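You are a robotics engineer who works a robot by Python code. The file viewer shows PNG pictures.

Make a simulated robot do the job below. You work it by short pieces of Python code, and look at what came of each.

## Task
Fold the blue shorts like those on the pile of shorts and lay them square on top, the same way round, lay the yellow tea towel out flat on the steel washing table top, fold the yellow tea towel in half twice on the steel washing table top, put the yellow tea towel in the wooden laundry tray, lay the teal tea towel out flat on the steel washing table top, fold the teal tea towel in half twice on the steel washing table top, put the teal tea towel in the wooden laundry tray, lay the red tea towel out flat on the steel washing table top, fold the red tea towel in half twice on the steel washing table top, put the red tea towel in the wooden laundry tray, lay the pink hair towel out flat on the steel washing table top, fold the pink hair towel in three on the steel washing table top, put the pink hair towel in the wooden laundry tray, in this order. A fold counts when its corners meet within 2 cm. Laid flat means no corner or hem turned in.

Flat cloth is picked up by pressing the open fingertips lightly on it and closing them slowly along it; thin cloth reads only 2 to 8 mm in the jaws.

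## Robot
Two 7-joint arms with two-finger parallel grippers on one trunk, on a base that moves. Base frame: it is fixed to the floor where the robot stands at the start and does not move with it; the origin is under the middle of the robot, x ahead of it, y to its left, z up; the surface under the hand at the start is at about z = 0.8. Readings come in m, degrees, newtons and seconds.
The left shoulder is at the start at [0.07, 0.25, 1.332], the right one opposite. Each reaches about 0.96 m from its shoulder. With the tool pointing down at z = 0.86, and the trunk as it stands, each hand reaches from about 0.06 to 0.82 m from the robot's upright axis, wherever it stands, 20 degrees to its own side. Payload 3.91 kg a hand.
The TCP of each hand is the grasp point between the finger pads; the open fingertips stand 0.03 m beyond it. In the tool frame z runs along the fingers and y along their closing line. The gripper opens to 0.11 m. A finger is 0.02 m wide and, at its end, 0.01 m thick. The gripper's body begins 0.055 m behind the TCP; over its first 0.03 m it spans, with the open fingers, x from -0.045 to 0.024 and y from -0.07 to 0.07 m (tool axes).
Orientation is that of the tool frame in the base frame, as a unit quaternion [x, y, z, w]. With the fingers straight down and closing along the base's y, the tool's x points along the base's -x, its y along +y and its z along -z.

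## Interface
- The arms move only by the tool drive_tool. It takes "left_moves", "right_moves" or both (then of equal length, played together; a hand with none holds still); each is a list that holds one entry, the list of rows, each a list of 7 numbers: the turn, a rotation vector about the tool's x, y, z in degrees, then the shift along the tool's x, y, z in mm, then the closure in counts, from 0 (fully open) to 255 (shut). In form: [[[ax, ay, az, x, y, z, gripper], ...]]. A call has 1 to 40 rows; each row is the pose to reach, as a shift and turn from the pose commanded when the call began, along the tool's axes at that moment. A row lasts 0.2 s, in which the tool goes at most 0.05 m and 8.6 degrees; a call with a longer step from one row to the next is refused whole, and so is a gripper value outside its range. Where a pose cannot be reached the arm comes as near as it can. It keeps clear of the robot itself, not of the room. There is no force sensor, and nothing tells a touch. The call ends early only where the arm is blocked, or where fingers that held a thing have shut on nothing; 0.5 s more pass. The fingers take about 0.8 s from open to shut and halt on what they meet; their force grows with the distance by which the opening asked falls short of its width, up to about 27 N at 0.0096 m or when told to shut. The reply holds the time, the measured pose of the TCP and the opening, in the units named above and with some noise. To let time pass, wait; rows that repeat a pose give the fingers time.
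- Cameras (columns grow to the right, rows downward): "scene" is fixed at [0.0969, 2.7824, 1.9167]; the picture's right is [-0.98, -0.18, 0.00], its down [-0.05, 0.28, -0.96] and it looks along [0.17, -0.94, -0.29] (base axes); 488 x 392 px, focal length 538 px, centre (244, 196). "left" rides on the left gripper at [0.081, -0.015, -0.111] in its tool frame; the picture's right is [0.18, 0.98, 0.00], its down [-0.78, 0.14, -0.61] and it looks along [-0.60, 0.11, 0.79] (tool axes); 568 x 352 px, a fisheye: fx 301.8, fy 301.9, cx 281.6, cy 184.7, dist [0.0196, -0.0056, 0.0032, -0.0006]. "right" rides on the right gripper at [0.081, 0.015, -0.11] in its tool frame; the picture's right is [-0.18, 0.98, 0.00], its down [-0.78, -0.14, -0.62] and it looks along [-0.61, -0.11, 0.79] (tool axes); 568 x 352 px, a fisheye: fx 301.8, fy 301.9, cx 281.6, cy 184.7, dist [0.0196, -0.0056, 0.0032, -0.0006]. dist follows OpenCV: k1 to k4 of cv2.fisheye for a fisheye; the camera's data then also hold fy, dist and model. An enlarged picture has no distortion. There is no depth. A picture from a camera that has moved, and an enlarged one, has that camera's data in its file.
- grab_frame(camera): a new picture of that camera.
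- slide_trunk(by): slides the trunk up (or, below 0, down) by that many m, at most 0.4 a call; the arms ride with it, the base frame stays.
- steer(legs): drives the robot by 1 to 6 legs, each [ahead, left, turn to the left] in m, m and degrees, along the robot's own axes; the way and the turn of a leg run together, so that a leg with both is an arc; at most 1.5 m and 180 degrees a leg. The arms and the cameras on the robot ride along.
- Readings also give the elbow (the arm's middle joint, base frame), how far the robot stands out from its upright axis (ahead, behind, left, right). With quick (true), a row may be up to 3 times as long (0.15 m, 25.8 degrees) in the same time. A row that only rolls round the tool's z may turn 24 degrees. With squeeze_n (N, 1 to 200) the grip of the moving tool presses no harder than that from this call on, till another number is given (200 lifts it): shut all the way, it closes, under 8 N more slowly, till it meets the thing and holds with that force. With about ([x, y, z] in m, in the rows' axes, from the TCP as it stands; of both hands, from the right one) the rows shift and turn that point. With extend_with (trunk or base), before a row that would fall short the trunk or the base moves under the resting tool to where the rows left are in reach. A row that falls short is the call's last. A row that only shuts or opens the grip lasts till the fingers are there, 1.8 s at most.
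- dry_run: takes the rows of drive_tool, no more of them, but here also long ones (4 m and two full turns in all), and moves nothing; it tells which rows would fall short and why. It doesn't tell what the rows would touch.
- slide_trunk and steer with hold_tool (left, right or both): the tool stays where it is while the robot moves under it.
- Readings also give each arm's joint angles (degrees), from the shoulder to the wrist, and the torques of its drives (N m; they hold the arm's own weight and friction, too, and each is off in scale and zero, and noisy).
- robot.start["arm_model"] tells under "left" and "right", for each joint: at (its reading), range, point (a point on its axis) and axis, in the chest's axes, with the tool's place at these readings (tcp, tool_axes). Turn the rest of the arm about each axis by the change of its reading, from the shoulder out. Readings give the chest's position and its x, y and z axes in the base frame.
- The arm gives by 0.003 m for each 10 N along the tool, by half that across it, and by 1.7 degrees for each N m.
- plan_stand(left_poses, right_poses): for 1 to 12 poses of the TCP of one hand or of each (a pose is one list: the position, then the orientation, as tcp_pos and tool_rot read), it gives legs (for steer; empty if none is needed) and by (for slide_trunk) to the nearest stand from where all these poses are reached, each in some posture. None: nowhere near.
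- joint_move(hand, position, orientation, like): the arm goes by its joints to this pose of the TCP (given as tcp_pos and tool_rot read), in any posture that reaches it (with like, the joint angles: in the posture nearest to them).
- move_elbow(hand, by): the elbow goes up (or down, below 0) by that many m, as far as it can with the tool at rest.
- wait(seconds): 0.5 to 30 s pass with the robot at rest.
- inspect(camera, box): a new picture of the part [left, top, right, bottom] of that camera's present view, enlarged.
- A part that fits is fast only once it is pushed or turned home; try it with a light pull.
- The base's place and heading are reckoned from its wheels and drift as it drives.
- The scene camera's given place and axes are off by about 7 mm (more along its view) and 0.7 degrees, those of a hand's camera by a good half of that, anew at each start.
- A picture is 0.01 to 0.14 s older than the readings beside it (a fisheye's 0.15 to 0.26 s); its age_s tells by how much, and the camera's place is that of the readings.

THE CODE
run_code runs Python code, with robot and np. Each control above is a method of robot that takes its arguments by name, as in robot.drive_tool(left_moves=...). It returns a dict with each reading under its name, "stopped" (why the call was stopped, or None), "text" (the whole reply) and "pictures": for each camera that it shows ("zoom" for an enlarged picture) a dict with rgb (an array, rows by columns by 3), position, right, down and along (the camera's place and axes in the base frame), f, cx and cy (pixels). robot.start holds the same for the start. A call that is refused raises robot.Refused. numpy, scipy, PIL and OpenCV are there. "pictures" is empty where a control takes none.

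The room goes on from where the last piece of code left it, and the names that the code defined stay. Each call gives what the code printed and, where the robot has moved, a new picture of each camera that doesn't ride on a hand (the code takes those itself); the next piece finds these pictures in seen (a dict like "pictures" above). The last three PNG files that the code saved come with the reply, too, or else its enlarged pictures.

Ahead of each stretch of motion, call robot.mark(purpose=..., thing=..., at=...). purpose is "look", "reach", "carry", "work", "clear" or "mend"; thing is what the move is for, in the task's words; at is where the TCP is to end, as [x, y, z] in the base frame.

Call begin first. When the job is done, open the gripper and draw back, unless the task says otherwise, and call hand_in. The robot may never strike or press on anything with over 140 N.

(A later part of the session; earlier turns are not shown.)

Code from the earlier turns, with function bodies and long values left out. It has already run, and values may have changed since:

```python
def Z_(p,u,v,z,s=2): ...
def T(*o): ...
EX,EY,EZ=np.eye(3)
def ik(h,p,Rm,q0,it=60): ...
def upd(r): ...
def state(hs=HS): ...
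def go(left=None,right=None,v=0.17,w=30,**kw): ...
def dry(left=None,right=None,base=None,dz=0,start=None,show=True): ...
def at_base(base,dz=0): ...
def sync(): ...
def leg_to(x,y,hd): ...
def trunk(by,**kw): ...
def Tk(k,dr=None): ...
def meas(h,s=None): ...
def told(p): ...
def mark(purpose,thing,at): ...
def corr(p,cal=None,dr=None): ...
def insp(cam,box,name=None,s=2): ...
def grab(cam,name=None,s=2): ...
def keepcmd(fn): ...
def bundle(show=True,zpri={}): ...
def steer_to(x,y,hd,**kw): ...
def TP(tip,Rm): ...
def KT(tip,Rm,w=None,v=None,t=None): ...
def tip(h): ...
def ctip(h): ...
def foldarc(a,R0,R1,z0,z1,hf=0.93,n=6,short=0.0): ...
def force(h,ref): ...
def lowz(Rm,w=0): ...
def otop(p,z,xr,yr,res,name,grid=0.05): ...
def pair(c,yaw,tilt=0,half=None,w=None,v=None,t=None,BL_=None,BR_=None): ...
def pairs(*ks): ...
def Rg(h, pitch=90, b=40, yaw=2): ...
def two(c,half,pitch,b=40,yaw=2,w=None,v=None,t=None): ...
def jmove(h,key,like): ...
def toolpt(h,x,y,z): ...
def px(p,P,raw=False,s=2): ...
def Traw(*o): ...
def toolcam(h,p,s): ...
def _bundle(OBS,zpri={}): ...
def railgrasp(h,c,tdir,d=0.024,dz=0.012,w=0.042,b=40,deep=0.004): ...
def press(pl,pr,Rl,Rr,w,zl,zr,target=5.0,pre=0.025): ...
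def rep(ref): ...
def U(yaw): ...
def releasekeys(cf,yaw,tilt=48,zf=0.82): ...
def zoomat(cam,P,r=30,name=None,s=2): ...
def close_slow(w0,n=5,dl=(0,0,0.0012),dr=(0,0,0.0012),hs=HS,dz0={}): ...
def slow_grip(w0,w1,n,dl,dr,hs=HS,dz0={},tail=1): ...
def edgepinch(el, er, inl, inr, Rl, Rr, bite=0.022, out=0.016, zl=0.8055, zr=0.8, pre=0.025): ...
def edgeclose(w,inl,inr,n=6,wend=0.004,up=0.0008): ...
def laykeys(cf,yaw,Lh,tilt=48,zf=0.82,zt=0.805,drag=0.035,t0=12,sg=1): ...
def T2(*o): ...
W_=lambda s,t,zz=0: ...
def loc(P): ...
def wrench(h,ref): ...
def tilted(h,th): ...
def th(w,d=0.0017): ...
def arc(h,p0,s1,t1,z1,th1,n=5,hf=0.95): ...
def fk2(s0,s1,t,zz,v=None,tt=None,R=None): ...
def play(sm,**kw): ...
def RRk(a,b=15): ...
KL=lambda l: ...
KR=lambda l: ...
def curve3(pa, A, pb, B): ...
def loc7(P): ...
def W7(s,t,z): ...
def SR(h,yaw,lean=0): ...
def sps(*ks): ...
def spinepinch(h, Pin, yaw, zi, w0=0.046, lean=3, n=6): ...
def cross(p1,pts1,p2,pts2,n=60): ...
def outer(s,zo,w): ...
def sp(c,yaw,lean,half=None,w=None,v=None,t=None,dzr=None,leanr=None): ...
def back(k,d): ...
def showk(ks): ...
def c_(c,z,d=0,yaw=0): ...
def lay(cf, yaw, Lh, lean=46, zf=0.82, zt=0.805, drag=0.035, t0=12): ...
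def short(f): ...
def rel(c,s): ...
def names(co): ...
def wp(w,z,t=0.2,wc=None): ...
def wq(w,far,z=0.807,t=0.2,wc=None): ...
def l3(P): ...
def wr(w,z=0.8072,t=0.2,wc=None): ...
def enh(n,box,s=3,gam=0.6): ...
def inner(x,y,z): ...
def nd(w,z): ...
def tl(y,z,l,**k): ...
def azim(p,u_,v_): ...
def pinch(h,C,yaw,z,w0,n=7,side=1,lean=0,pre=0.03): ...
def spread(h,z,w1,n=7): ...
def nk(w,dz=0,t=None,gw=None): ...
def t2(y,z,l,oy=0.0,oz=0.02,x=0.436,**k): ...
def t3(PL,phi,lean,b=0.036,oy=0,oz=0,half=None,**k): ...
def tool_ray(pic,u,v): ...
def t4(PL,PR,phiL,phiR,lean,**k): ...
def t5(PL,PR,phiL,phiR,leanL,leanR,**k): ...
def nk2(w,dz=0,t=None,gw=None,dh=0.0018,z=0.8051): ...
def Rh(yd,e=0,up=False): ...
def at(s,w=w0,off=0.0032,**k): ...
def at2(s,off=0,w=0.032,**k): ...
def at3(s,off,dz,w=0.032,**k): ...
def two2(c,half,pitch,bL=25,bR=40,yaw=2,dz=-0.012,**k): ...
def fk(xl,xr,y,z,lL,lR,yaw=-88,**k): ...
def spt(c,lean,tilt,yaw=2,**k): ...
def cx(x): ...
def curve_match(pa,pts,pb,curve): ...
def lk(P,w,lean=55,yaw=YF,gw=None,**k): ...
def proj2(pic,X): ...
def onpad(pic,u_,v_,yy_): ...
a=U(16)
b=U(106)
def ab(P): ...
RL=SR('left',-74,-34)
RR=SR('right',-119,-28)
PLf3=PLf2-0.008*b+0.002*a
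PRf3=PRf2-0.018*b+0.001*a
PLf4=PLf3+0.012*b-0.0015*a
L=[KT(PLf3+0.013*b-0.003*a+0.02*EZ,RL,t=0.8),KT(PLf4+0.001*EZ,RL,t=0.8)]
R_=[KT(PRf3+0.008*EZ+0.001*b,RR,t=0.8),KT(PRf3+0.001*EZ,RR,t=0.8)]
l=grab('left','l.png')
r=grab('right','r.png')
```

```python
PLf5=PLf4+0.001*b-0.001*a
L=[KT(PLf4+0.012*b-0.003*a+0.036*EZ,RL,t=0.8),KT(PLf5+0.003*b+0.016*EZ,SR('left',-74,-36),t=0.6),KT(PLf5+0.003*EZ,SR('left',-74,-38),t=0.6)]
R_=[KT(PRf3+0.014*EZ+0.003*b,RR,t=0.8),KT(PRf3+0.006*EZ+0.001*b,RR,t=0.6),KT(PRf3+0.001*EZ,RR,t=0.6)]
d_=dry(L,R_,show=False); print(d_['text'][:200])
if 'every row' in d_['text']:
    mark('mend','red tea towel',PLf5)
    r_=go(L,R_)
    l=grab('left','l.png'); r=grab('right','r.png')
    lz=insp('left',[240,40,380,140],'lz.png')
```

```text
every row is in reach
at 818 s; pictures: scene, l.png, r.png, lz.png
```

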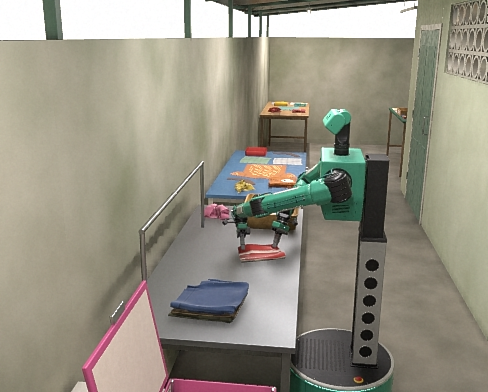

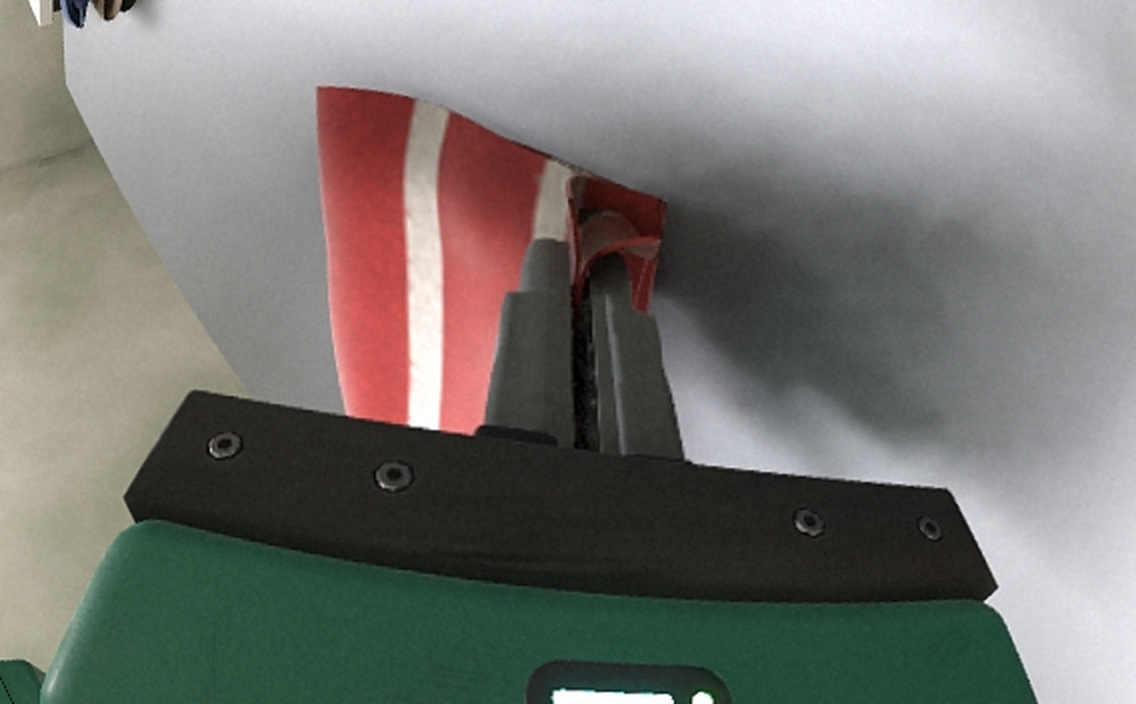

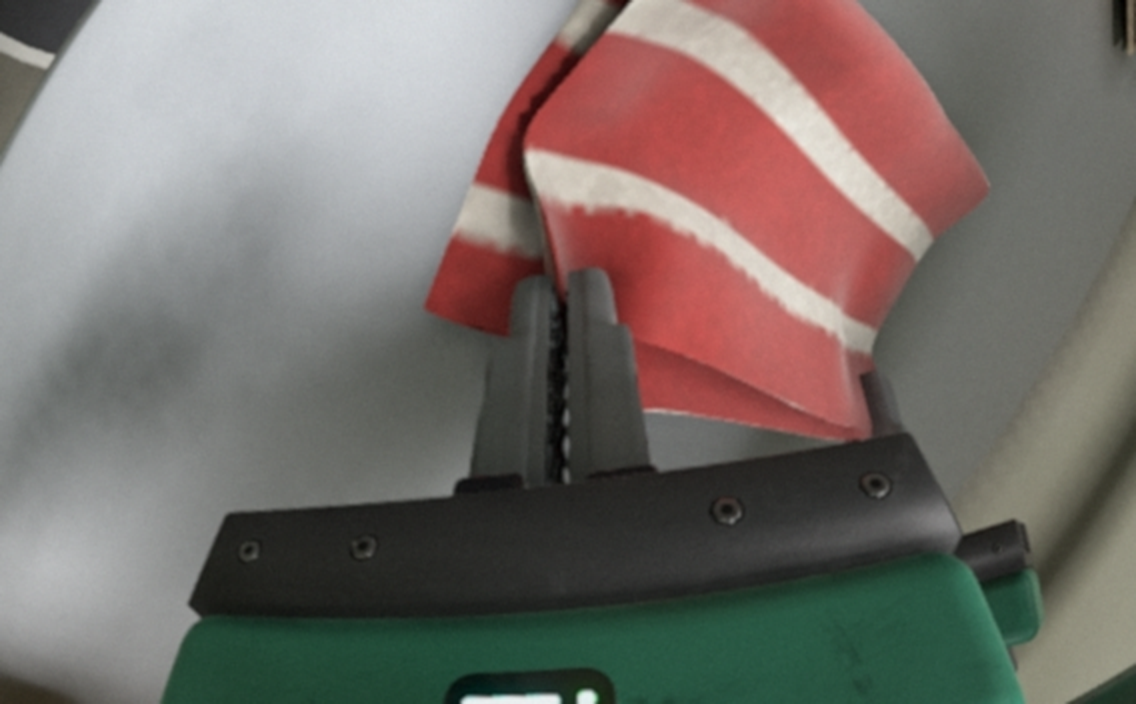

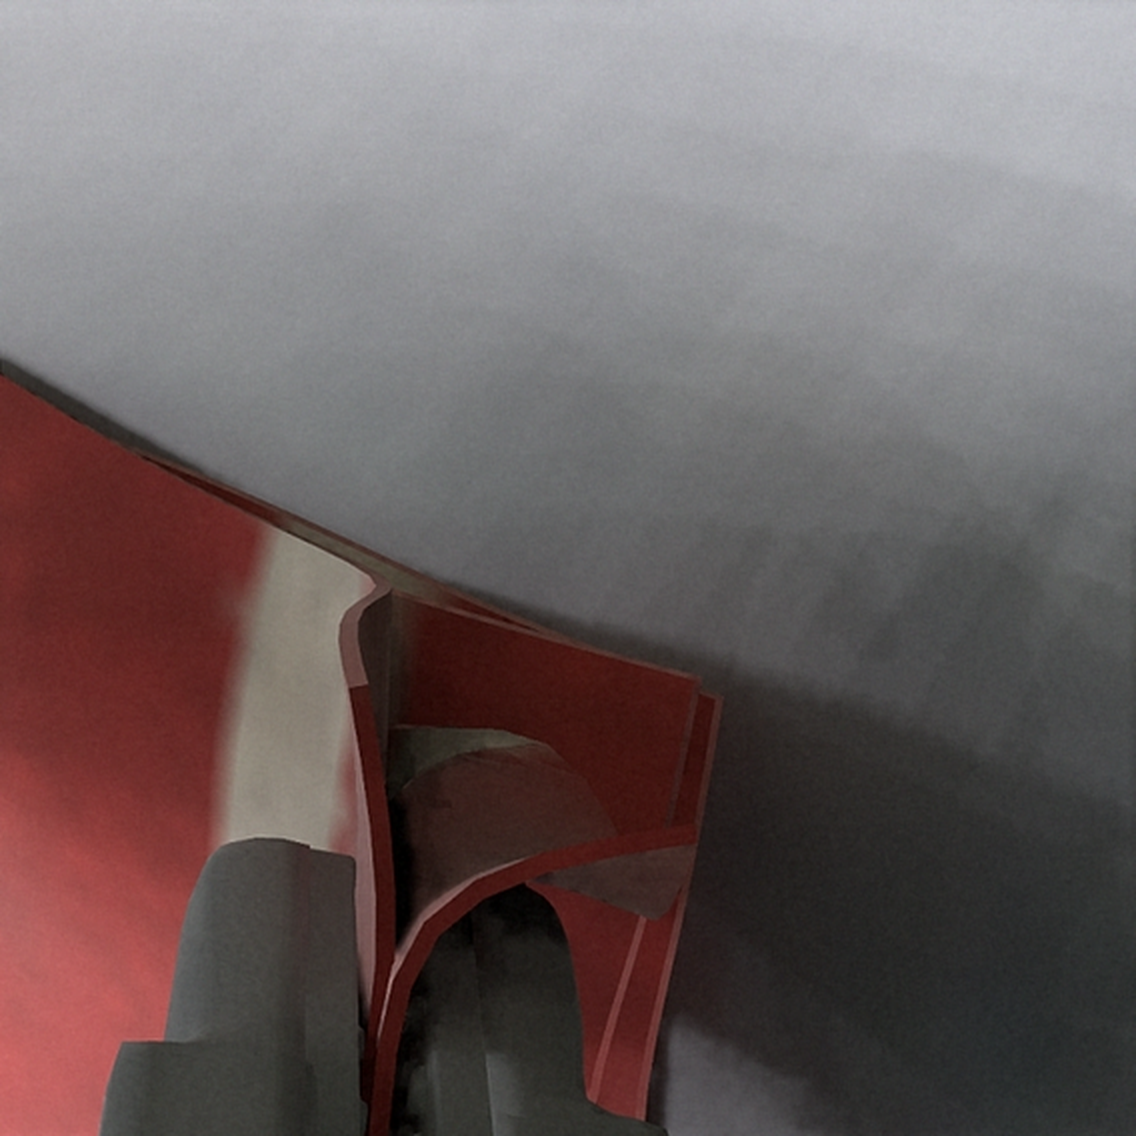

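```python
PLc=PLf5+0.003*EZ; PRc=PRf3+0.001*EZ
uR=U(-119)
L=[KT(PLc+0.003*EZ,SR('left',-74,-38),w=0.02,t=0.6),
   KT(PLc+0.005*EZ-0.014*b+0.017*a,SR('left',-74,-37),w=0.02,t=0.8),
   KT(PLc+0.016*EZ-0.036*b+0.026*a,SR('left',-74,-30),w=0.022,t=0.6),
   KT(PLc+0.06*EZ-0.04*b+0.02*a,SR('left',-74,-15),w=0.04,t=0.8)]
R_=[KT(PRc+0.002*EZ,RR,w=0.02,t=0.6),
   KT(PRc+0.004*EZ+0.02*uR,RR,w=0.02,t=0.8),
   KT(PRc+0.018*EZ+0.042*uR,SR('right',-119,-26),w=0.022,t=0.6),
   KT(PRc+0.06*EZ+0.04*uR+0.005*EX,SR('right',-108,-15),w=0.04,t=0.8)]
d_=dry(L,R_,show=False); print(d_['text'][:300])
if 'every row' in d_['text']:
    mark('clear','red tea towel',PLc+0.06*EZ-0.04*b+0.02*a)
    r_=go(L,R_)
    l=grab('left','l.png'); r=grab('right','r.png')
    sz=insp('scene',[205,225,295,290],'sz.png')
```

```text
every row is in reach
at 822 s; pictures: scene, l.png, r.png, sz.png
```

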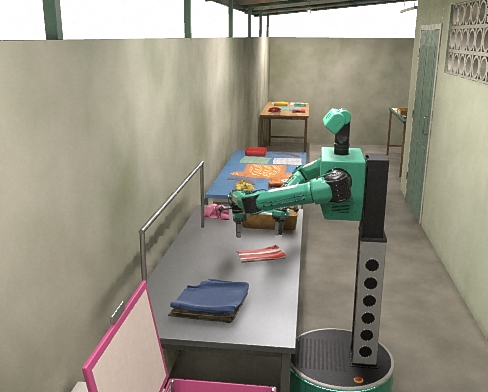

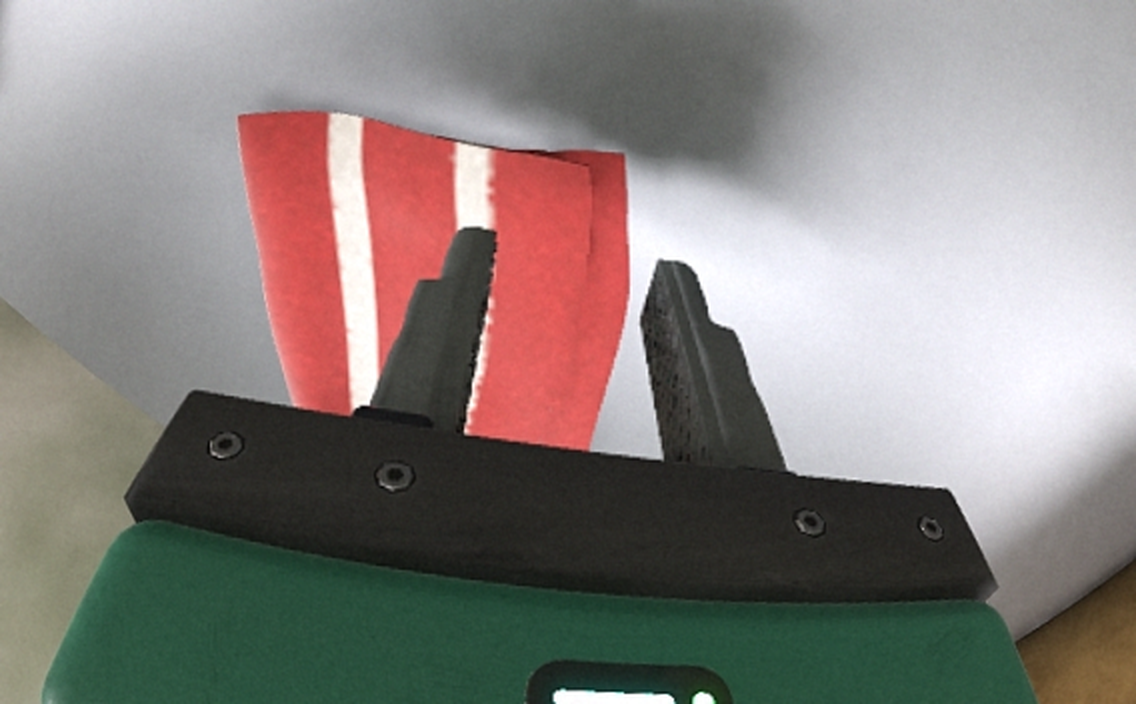

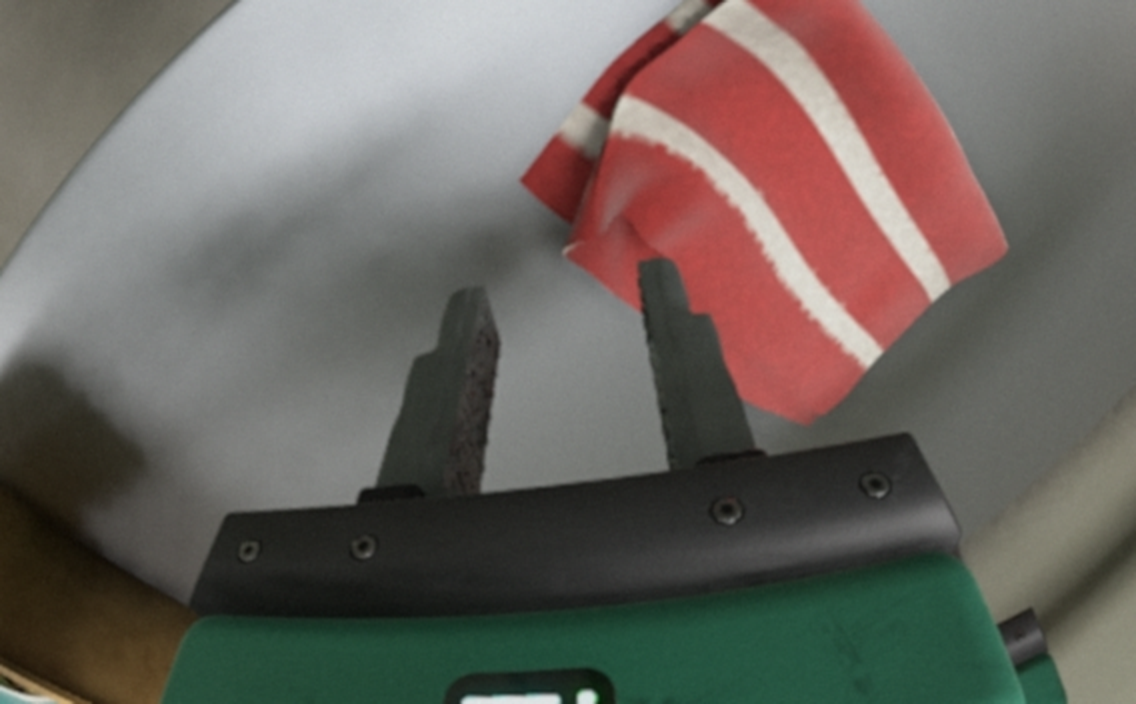

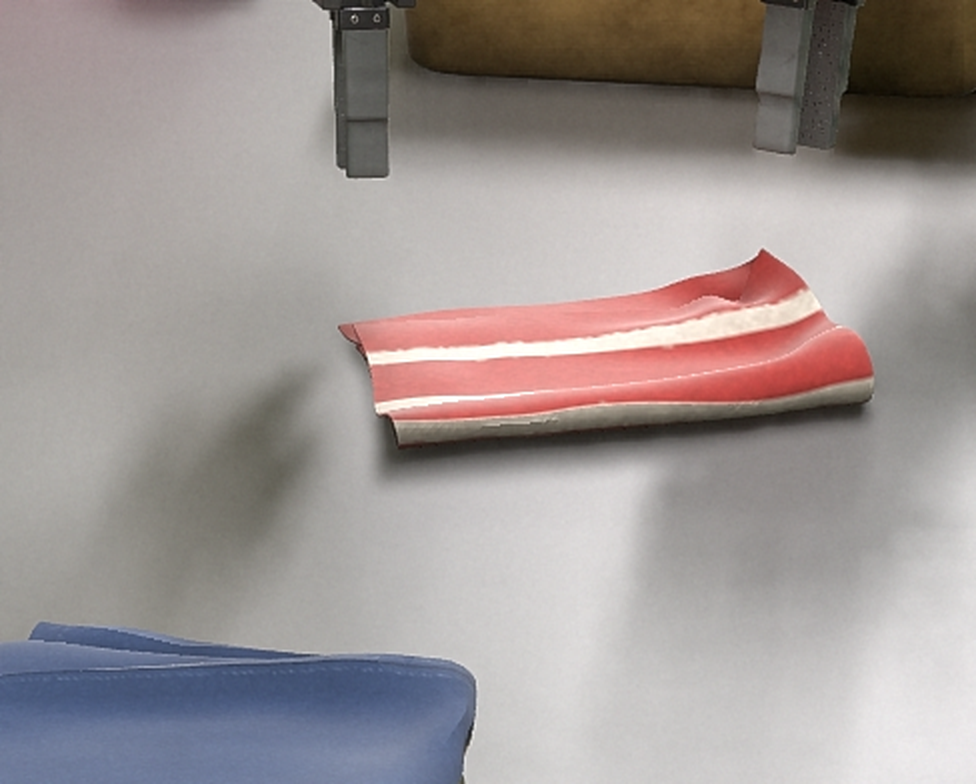

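```python
for nm,uv,z in [('c2 inner',(625,153),0.811),('c1 top',(590,166),0.813),('spine',(238,116),0.818),('top s1 a',(494,150),0.814),('top s1 b',(455,143),0.814)]:
    P=Z_(l,*uv,z); print(nm,P,ab(P))
print('stationary (prev pic)',Z_(l,0,0,0.81))
for nm,uv,z in [('stat corner',(521,180),0.804),('top closed',(564,252),0.83),('top closed',(564,252),0.82),('hem c',(808,424),0.806),('spine hem',(1008,248),0.812)]:
    P=Z_(r,*uv,z); print(nm,P,ab(P))
print(T((r,564,252),(sz,763,249)))
print(T((l,625,153),(sz,338,327)))
print(T((l,590,166),(sz,352,324)))
print(T((l,625,153),(r,808,424)))
lz=insp('left',[255,45,335,125],'lz.png')
rz=insp('right',[245,60,345,160],'rz.png')
sz2=insp('scene',[228,244,252,268],'sz2.png')
```

```text
c2 inner [0.5516 0.1209 0.811 ] [ 0.0036 -0.0125]
c1 top [0.5412 0.1296 0.813 ] [-0.004  -0.0013]
spine [0.4911 0.2812 0.818 ] [-0.0103  0.1583]
top s1 a [0.5288 0.1643 0.814 ] [-0.0063  0.0355]
top s1 b [0.5238 0.1796 0.814 ] [-0.0069  0.0516]
stationary (prev pic) [0.4856 0.5267 0.81  ]
stat corner [0.3266 0.0485 0.804 ] [-0.2326 -0.0201]
top closed [0.3488 0.0476 0.83  ] [-0.2116 -0.0271]
top closed [0.3541 0.0477 0.82  ] [-0.2064 -0.0285]
hem c [0.5434 0.1202 0.806 ] [-0.0044 -0.0109]
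spine hem [0.5069 0.2862 0.812 ] [0.0063 0.1588]
(array([0.3561, 0.0473, 0.8241]), [0.0037, 0.0037])
(array([0.5567, 0.123 , 0.8044]), [0.0071, 0.0071])
(array([0.5479, 0.1317, 0.8105]), [0.0075, 0.0075])
(array([0.5489, 0.1213, 0.8021]), [0.0002, 0.0002])
at 822 s; pictures: lz.png, rz.png, sz2.png
```

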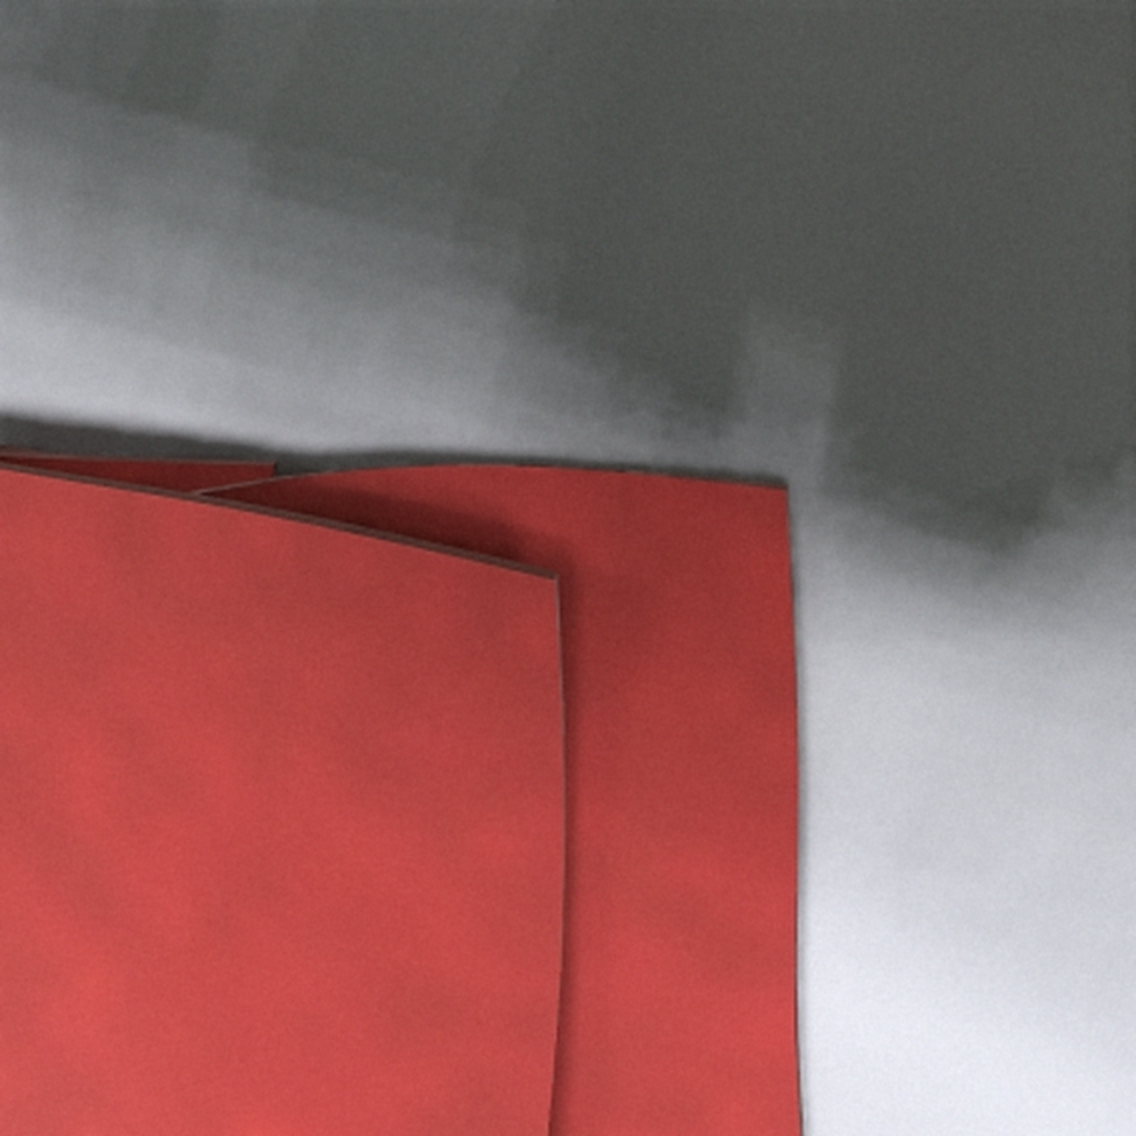

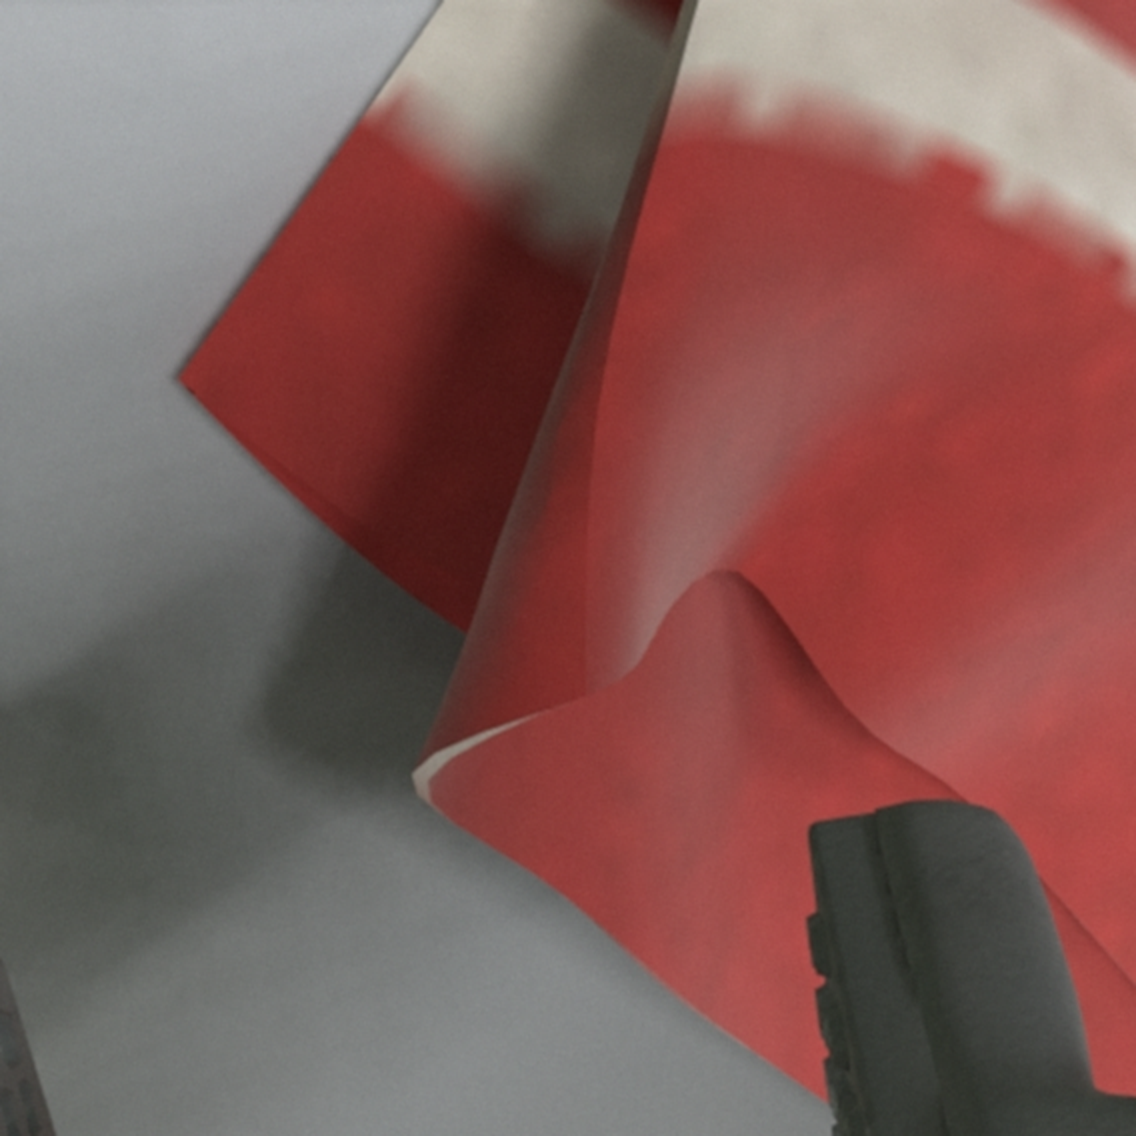

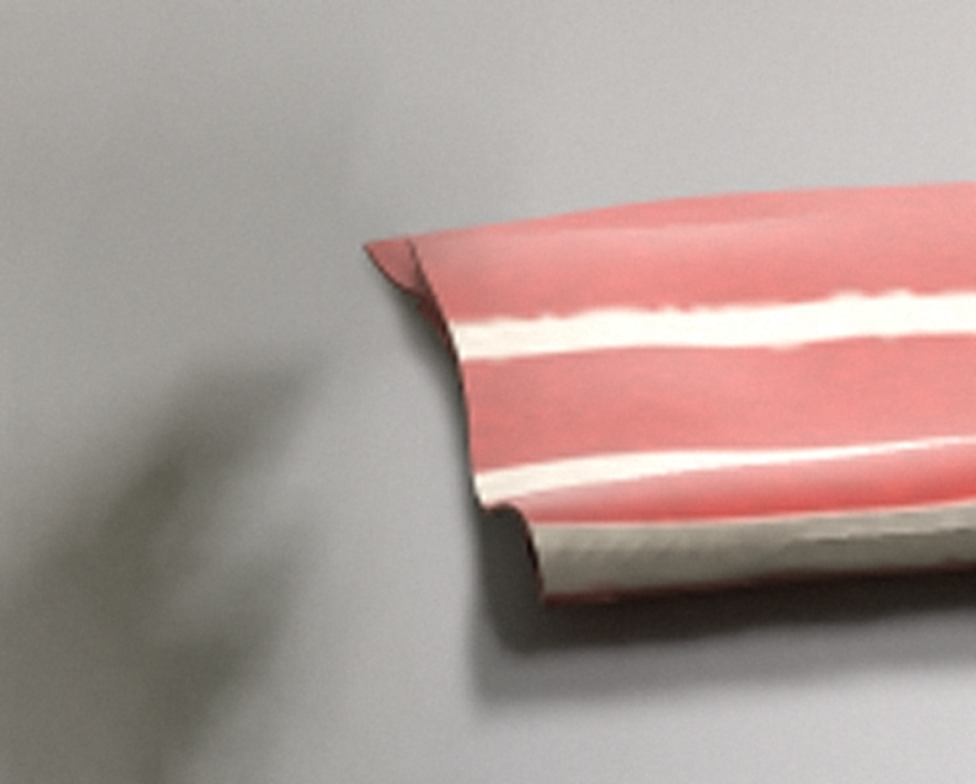

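```python
c2=Z_(lz,275,464,0.8088); c3=Z_(lz,788,488,0.809); c4=Z_(lz,556,577,0.8125)
print(c2,c3,c4,np.linalg.norm((c2-c3)[:2]),np.linalg.norm((c2-c4)[:2]),np.linalg.norm((c4-c3)[:2]))
k=lk(np.array([0.5,0.1,0.8145]),0.09,-50,-74); print(k)
k=lk(np.array([0.5,0.1,0.8145]),0.09,50,-74); print(k)
otop(l,0.81,(0.28,0.62),(0.0,0.34),0.0004,'o1.png',0.02)
otop(r,0.805,(0.26,0.6),(0.0,0.34),0.0004,'o2.png',0.02)
```

```text
[0.5366 0.1469 0.8088] [0.5505 0.1205 0.809 ] [0.5407 0.1294 0.8125] 0.029806735098802748 0.01795319405608186 0.013222175273089914
{'p': array([0.5143, 0.0501, 0.7993]), 'R': array([[ 0.9613,  0.1772, -0.2112],
       [ 0.2756, -0.6179,  0.7364],
       [ 0.    , -0.766 , -0.6428]]), 'g': 46.36363636363638, 'v': None, 't': None}
{'p': array([0.5016, 0.0943, 0.8683]), 'R': array([[ 0.9613,  0.1772,  0.2112],
       [ 0.2756, -0.6179, -0.7364],
       [ 0.    ,  0.766 , -0.6428]]), 'g': 46.36363636363638, 'v': None, 't': None}
at 822 s; pictures: o1.png, o2.png
```

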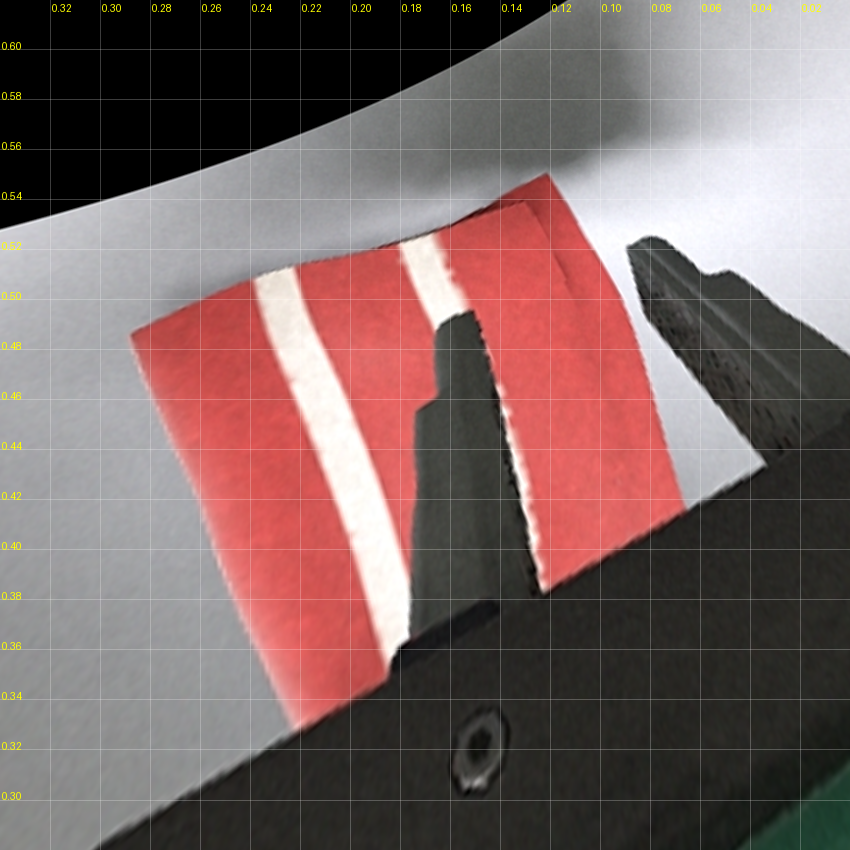

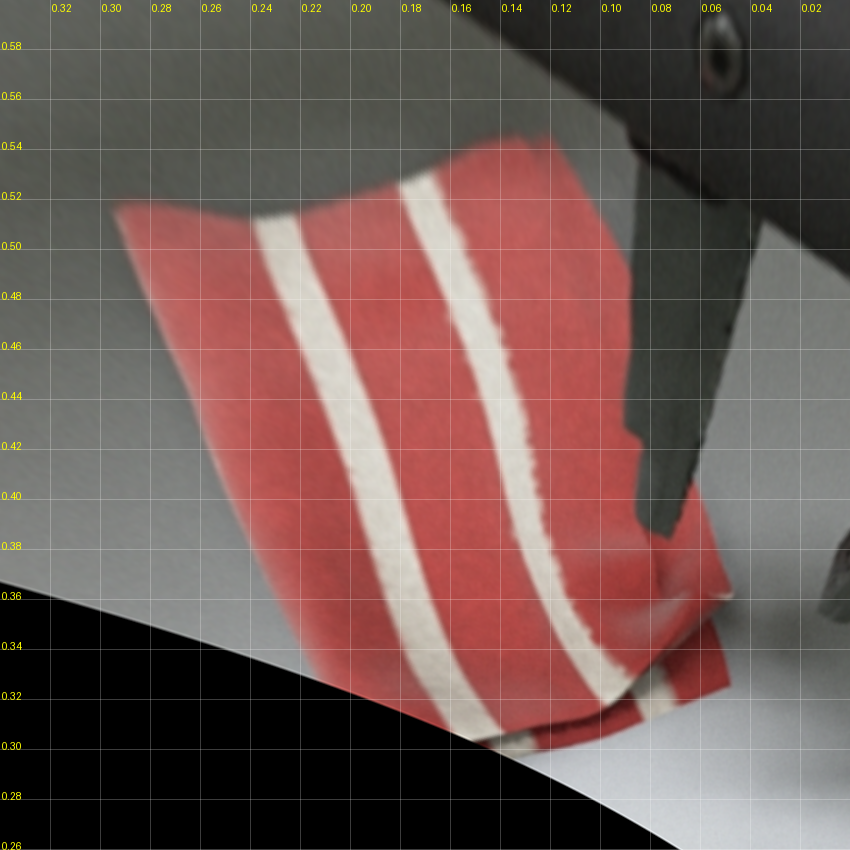

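```python
a2=U(28); b2=U(118)
PinL=c3-0.022*a2+0.022*b2
def edgescoop(h,Pin,yaw,zi,w0=0.04,lean=3,n=5):
    Rm=SR(h,yaw,-lean); d=-U(yaw); P=np.array([Pin[0],Pin[1],0.]); sn=np.sin(np.radians(lean))
    f=lambda w,dz=0: P-d*w/2+[0,0,zi-(w/2+0.005)*sn+dz]
    ks=[KT(f(w0,0.022),Rm,w=w0,t=0.4),KT(f(w0,0.006),Rm,w=w0,t=0.4),KT(f(w0),Rm,w=w0,t=0.4)]
    cl=[KT(f(w),Rm,w=w,t=0.2) for w in np.linspace(w0,0.008,n+1)[1:]]
    cl+=[KT(f(0.004,0.0003),Rm,w=0.0,t=0.2),KT(f(0.004,0.001),Rm,w=0.0,t=0.4)]
    return ks,cl
def lkm(h,P,w,lean,yaw,gw=None,**k):
    # hand leans toward U(yaw); P = tip of the lower pad
    n=-U(yaw)*np.cos(np.radians(lean))+EZ*np.sin(np.radians(lean))
    return KT(np.array(P,float)+n*w/2,SR(h,yaw,-lean),w=w if gw is None else gw,**k)
ksL,clL=edgescoop('left',PinL,-62,0.8054,w0=0.038)
PinR=np.array([0.3587,0.0695,0.8095]); uR=U(-107)
k0=dict(ksL[0]); k0['t']=1.2
L=[k0]; R_=[lkm('right',PinR+0.04*uR+0.003*EZ,0.04,45,-107,t=1.2)]
d_=dry(L+ksL[1:]+clL,R_+[lkm('right',PinR,0.04,45,-107,t=0.8),lkm('right',PinR,0.003,45,-107,t=1.6)],show=False); print(d_['text'][:300])
print(ctip('right'),ctip('left'))
if 'every row' in d_['text']:
    mark('mend','red tea towel',PinL)
    r_=go(L,R_)
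    state()
    l=grab('left','l.png'); r=grab('right','r.png')
    sz=insp('scene',[205,225,295,290],'sz.png')
```

```text
Traceback (most recent call last):
  File "code410", line 18, in <module>
    d_=dry(L+ksL[1:]+clL,R_+[lkm('right',PinR,0.04,45,-107,t=0.8),lkm('right',PinR,0.003,45,-107,t=1.6)],show=False); print(d_['text'][:300])
  File "code12", line 55, in dry
    sm=samples(left,right,start=start); N=len(next(iter(sm.values())))
  File "code12", line 14, in samples
    n=len(next(iter(ks.values()))); assert all(len(k)==n for k in ks.values())
                                           ~~~^^^^^^^^^^^^^^^^^^^^^^^^^^^^^^^^
AssertionError
at 822 s; pictures: none, as the robot has not moved
```

```python
dnR=[lkm('right',PinR+0.014*uR+0.0005*EZ,0.04,45,-107,t=0.4),lkm('right',PinR,0.04,45,-107,t=0.4)]
clR=[lkm('right',PinR,w,45,-107,t=0.2) for w in np.linspace(0.04,0.008,6)[1:]]+[lkm('right',PinR,0.004,45,-107,gw=0.0,t=0.2),lkm('right',PinR+0.001*EZ,0.004,45,-107,gw=0.0,t=0.4)]
print(len(ksL[1:]+clL),len(dnR+clR))
d_=dry(L+ksL[1:]+clL,R_+dnR+clR,show=False); print(d_['text'][:300])
print(ctip('right'),ctip('left'))
if 'every row' in d_['text']:
    mark('mend','red tea towel',PinL)
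    r_=go(L,R_)
    state()
    l=grab('left','l.png'); r=grab('right','r.png')
    sz=insp('scene',[205,225,295,290],'sz.png')
```

```text
9 9
every row is in reach
[0.3369 0.0404 0.879 ] [0.5387 0.1146 0.887 ]
left p [0.5315 0.1121 0.8558] dev mm [ 1.1  0.7 -0.3] rot 0.3 w 0.0402 q [ 69.   0. -96.  72.  72. -81. -80.] elb [0.42 0.44 1.13]
right p [0.3457 0.0238 0.8476] dev mm [ 0.8 -0.7 -0.3] rot 0.3 w 0.0402 q [ 35.  67. -83. 125.  54. -24.  78.] elb [ 0.17 -0.42  1.13]
t 823.4 chest [-0.0129, 0.1898, 1.274] base [-0.0129, 0.1907, 1.6]
at 823 s; pictures: scene, l.png, r.png, sz.png
```

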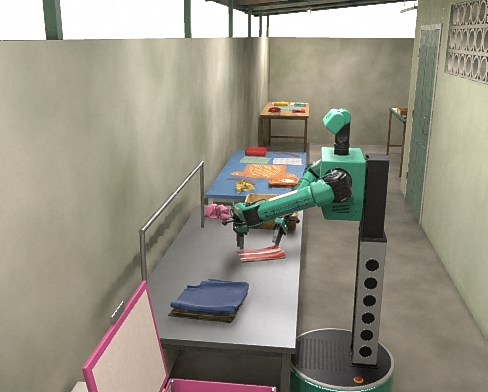

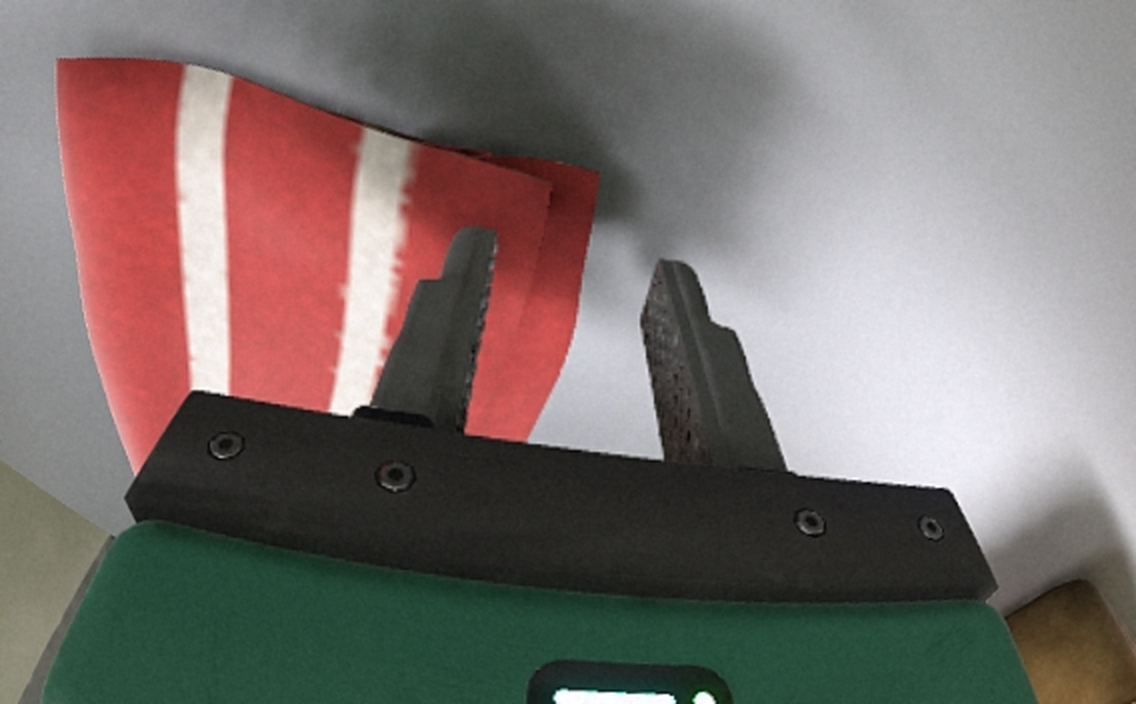

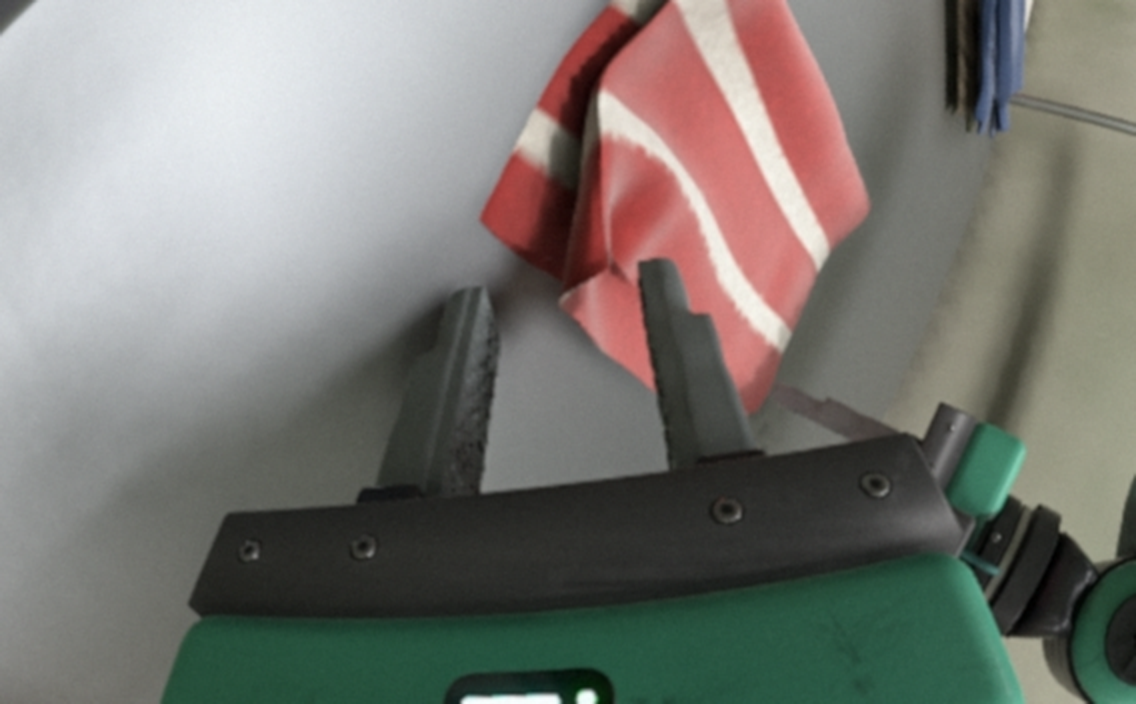

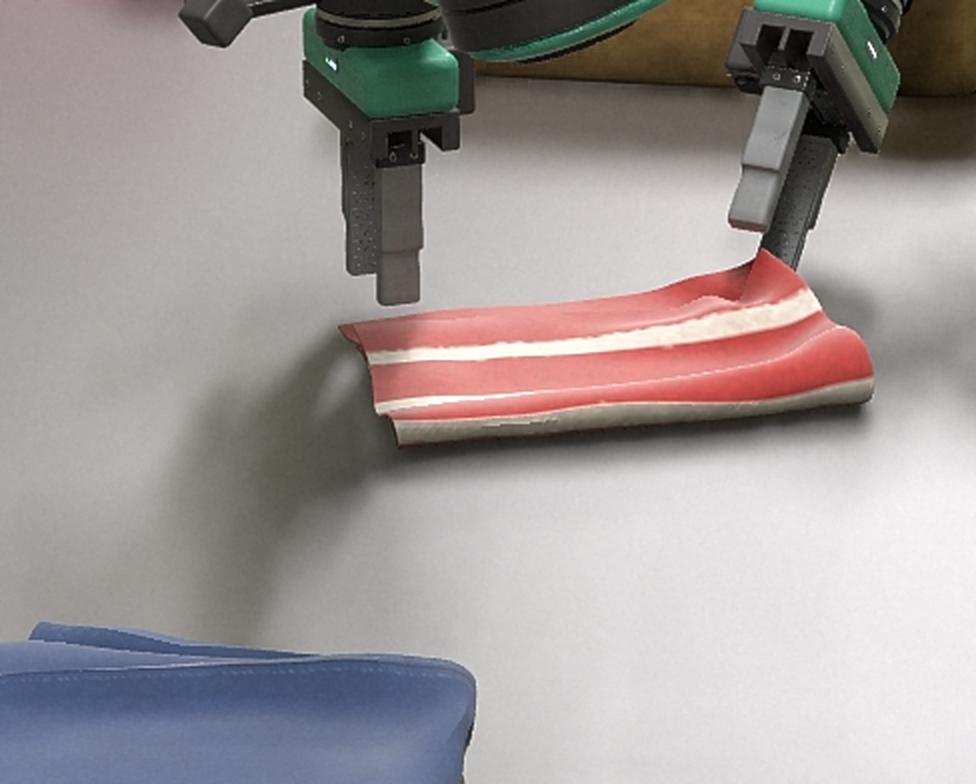

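```python
c3n=Z_(l,599,173,0.8085); c4n=Z_(l,552,183,0.8125); c2n=Z_(l,491,153,0.8088)
print(c3n,c4n,c2n, T((l,599,173),(lz,788,488)), T((l,552,183),(lz,556,577)))
print(T((r,559,299),(rz,413,775)), Z_(r,481,218,0.802), T((r,481,218),(rz,178,376)), T((r,611,266),(rz,720,572)))
rz2=insp('right',[230,85,340,195],'rz.png')
lz2=insp('left',[210,55,320,165],'lz.png')
```

```text
[0.5508 0.1221 0.8085] [0.5418 0.1307 0.8125] [0.5373 0.1481 0.8088] (array([0.5488, 0.1207, 0.8023]), [0.0004, 0.0004]) (array([0.5396, 0.1298, 0.8075]), [0.0006, 0.0006])
(array([0.3559, 0.047 , 0.8174]), [0.0005, 0.0005]) [0.3275 0.0464 0.802 ] (array([0.3287, 0.0478, 0.7994]), [0.0004, 0.0004]) (array([0.3593, 0.0707, 0.8171]), [0.0046, 0.0046])
at 823 s; pictures: rz.png, lz.png
```

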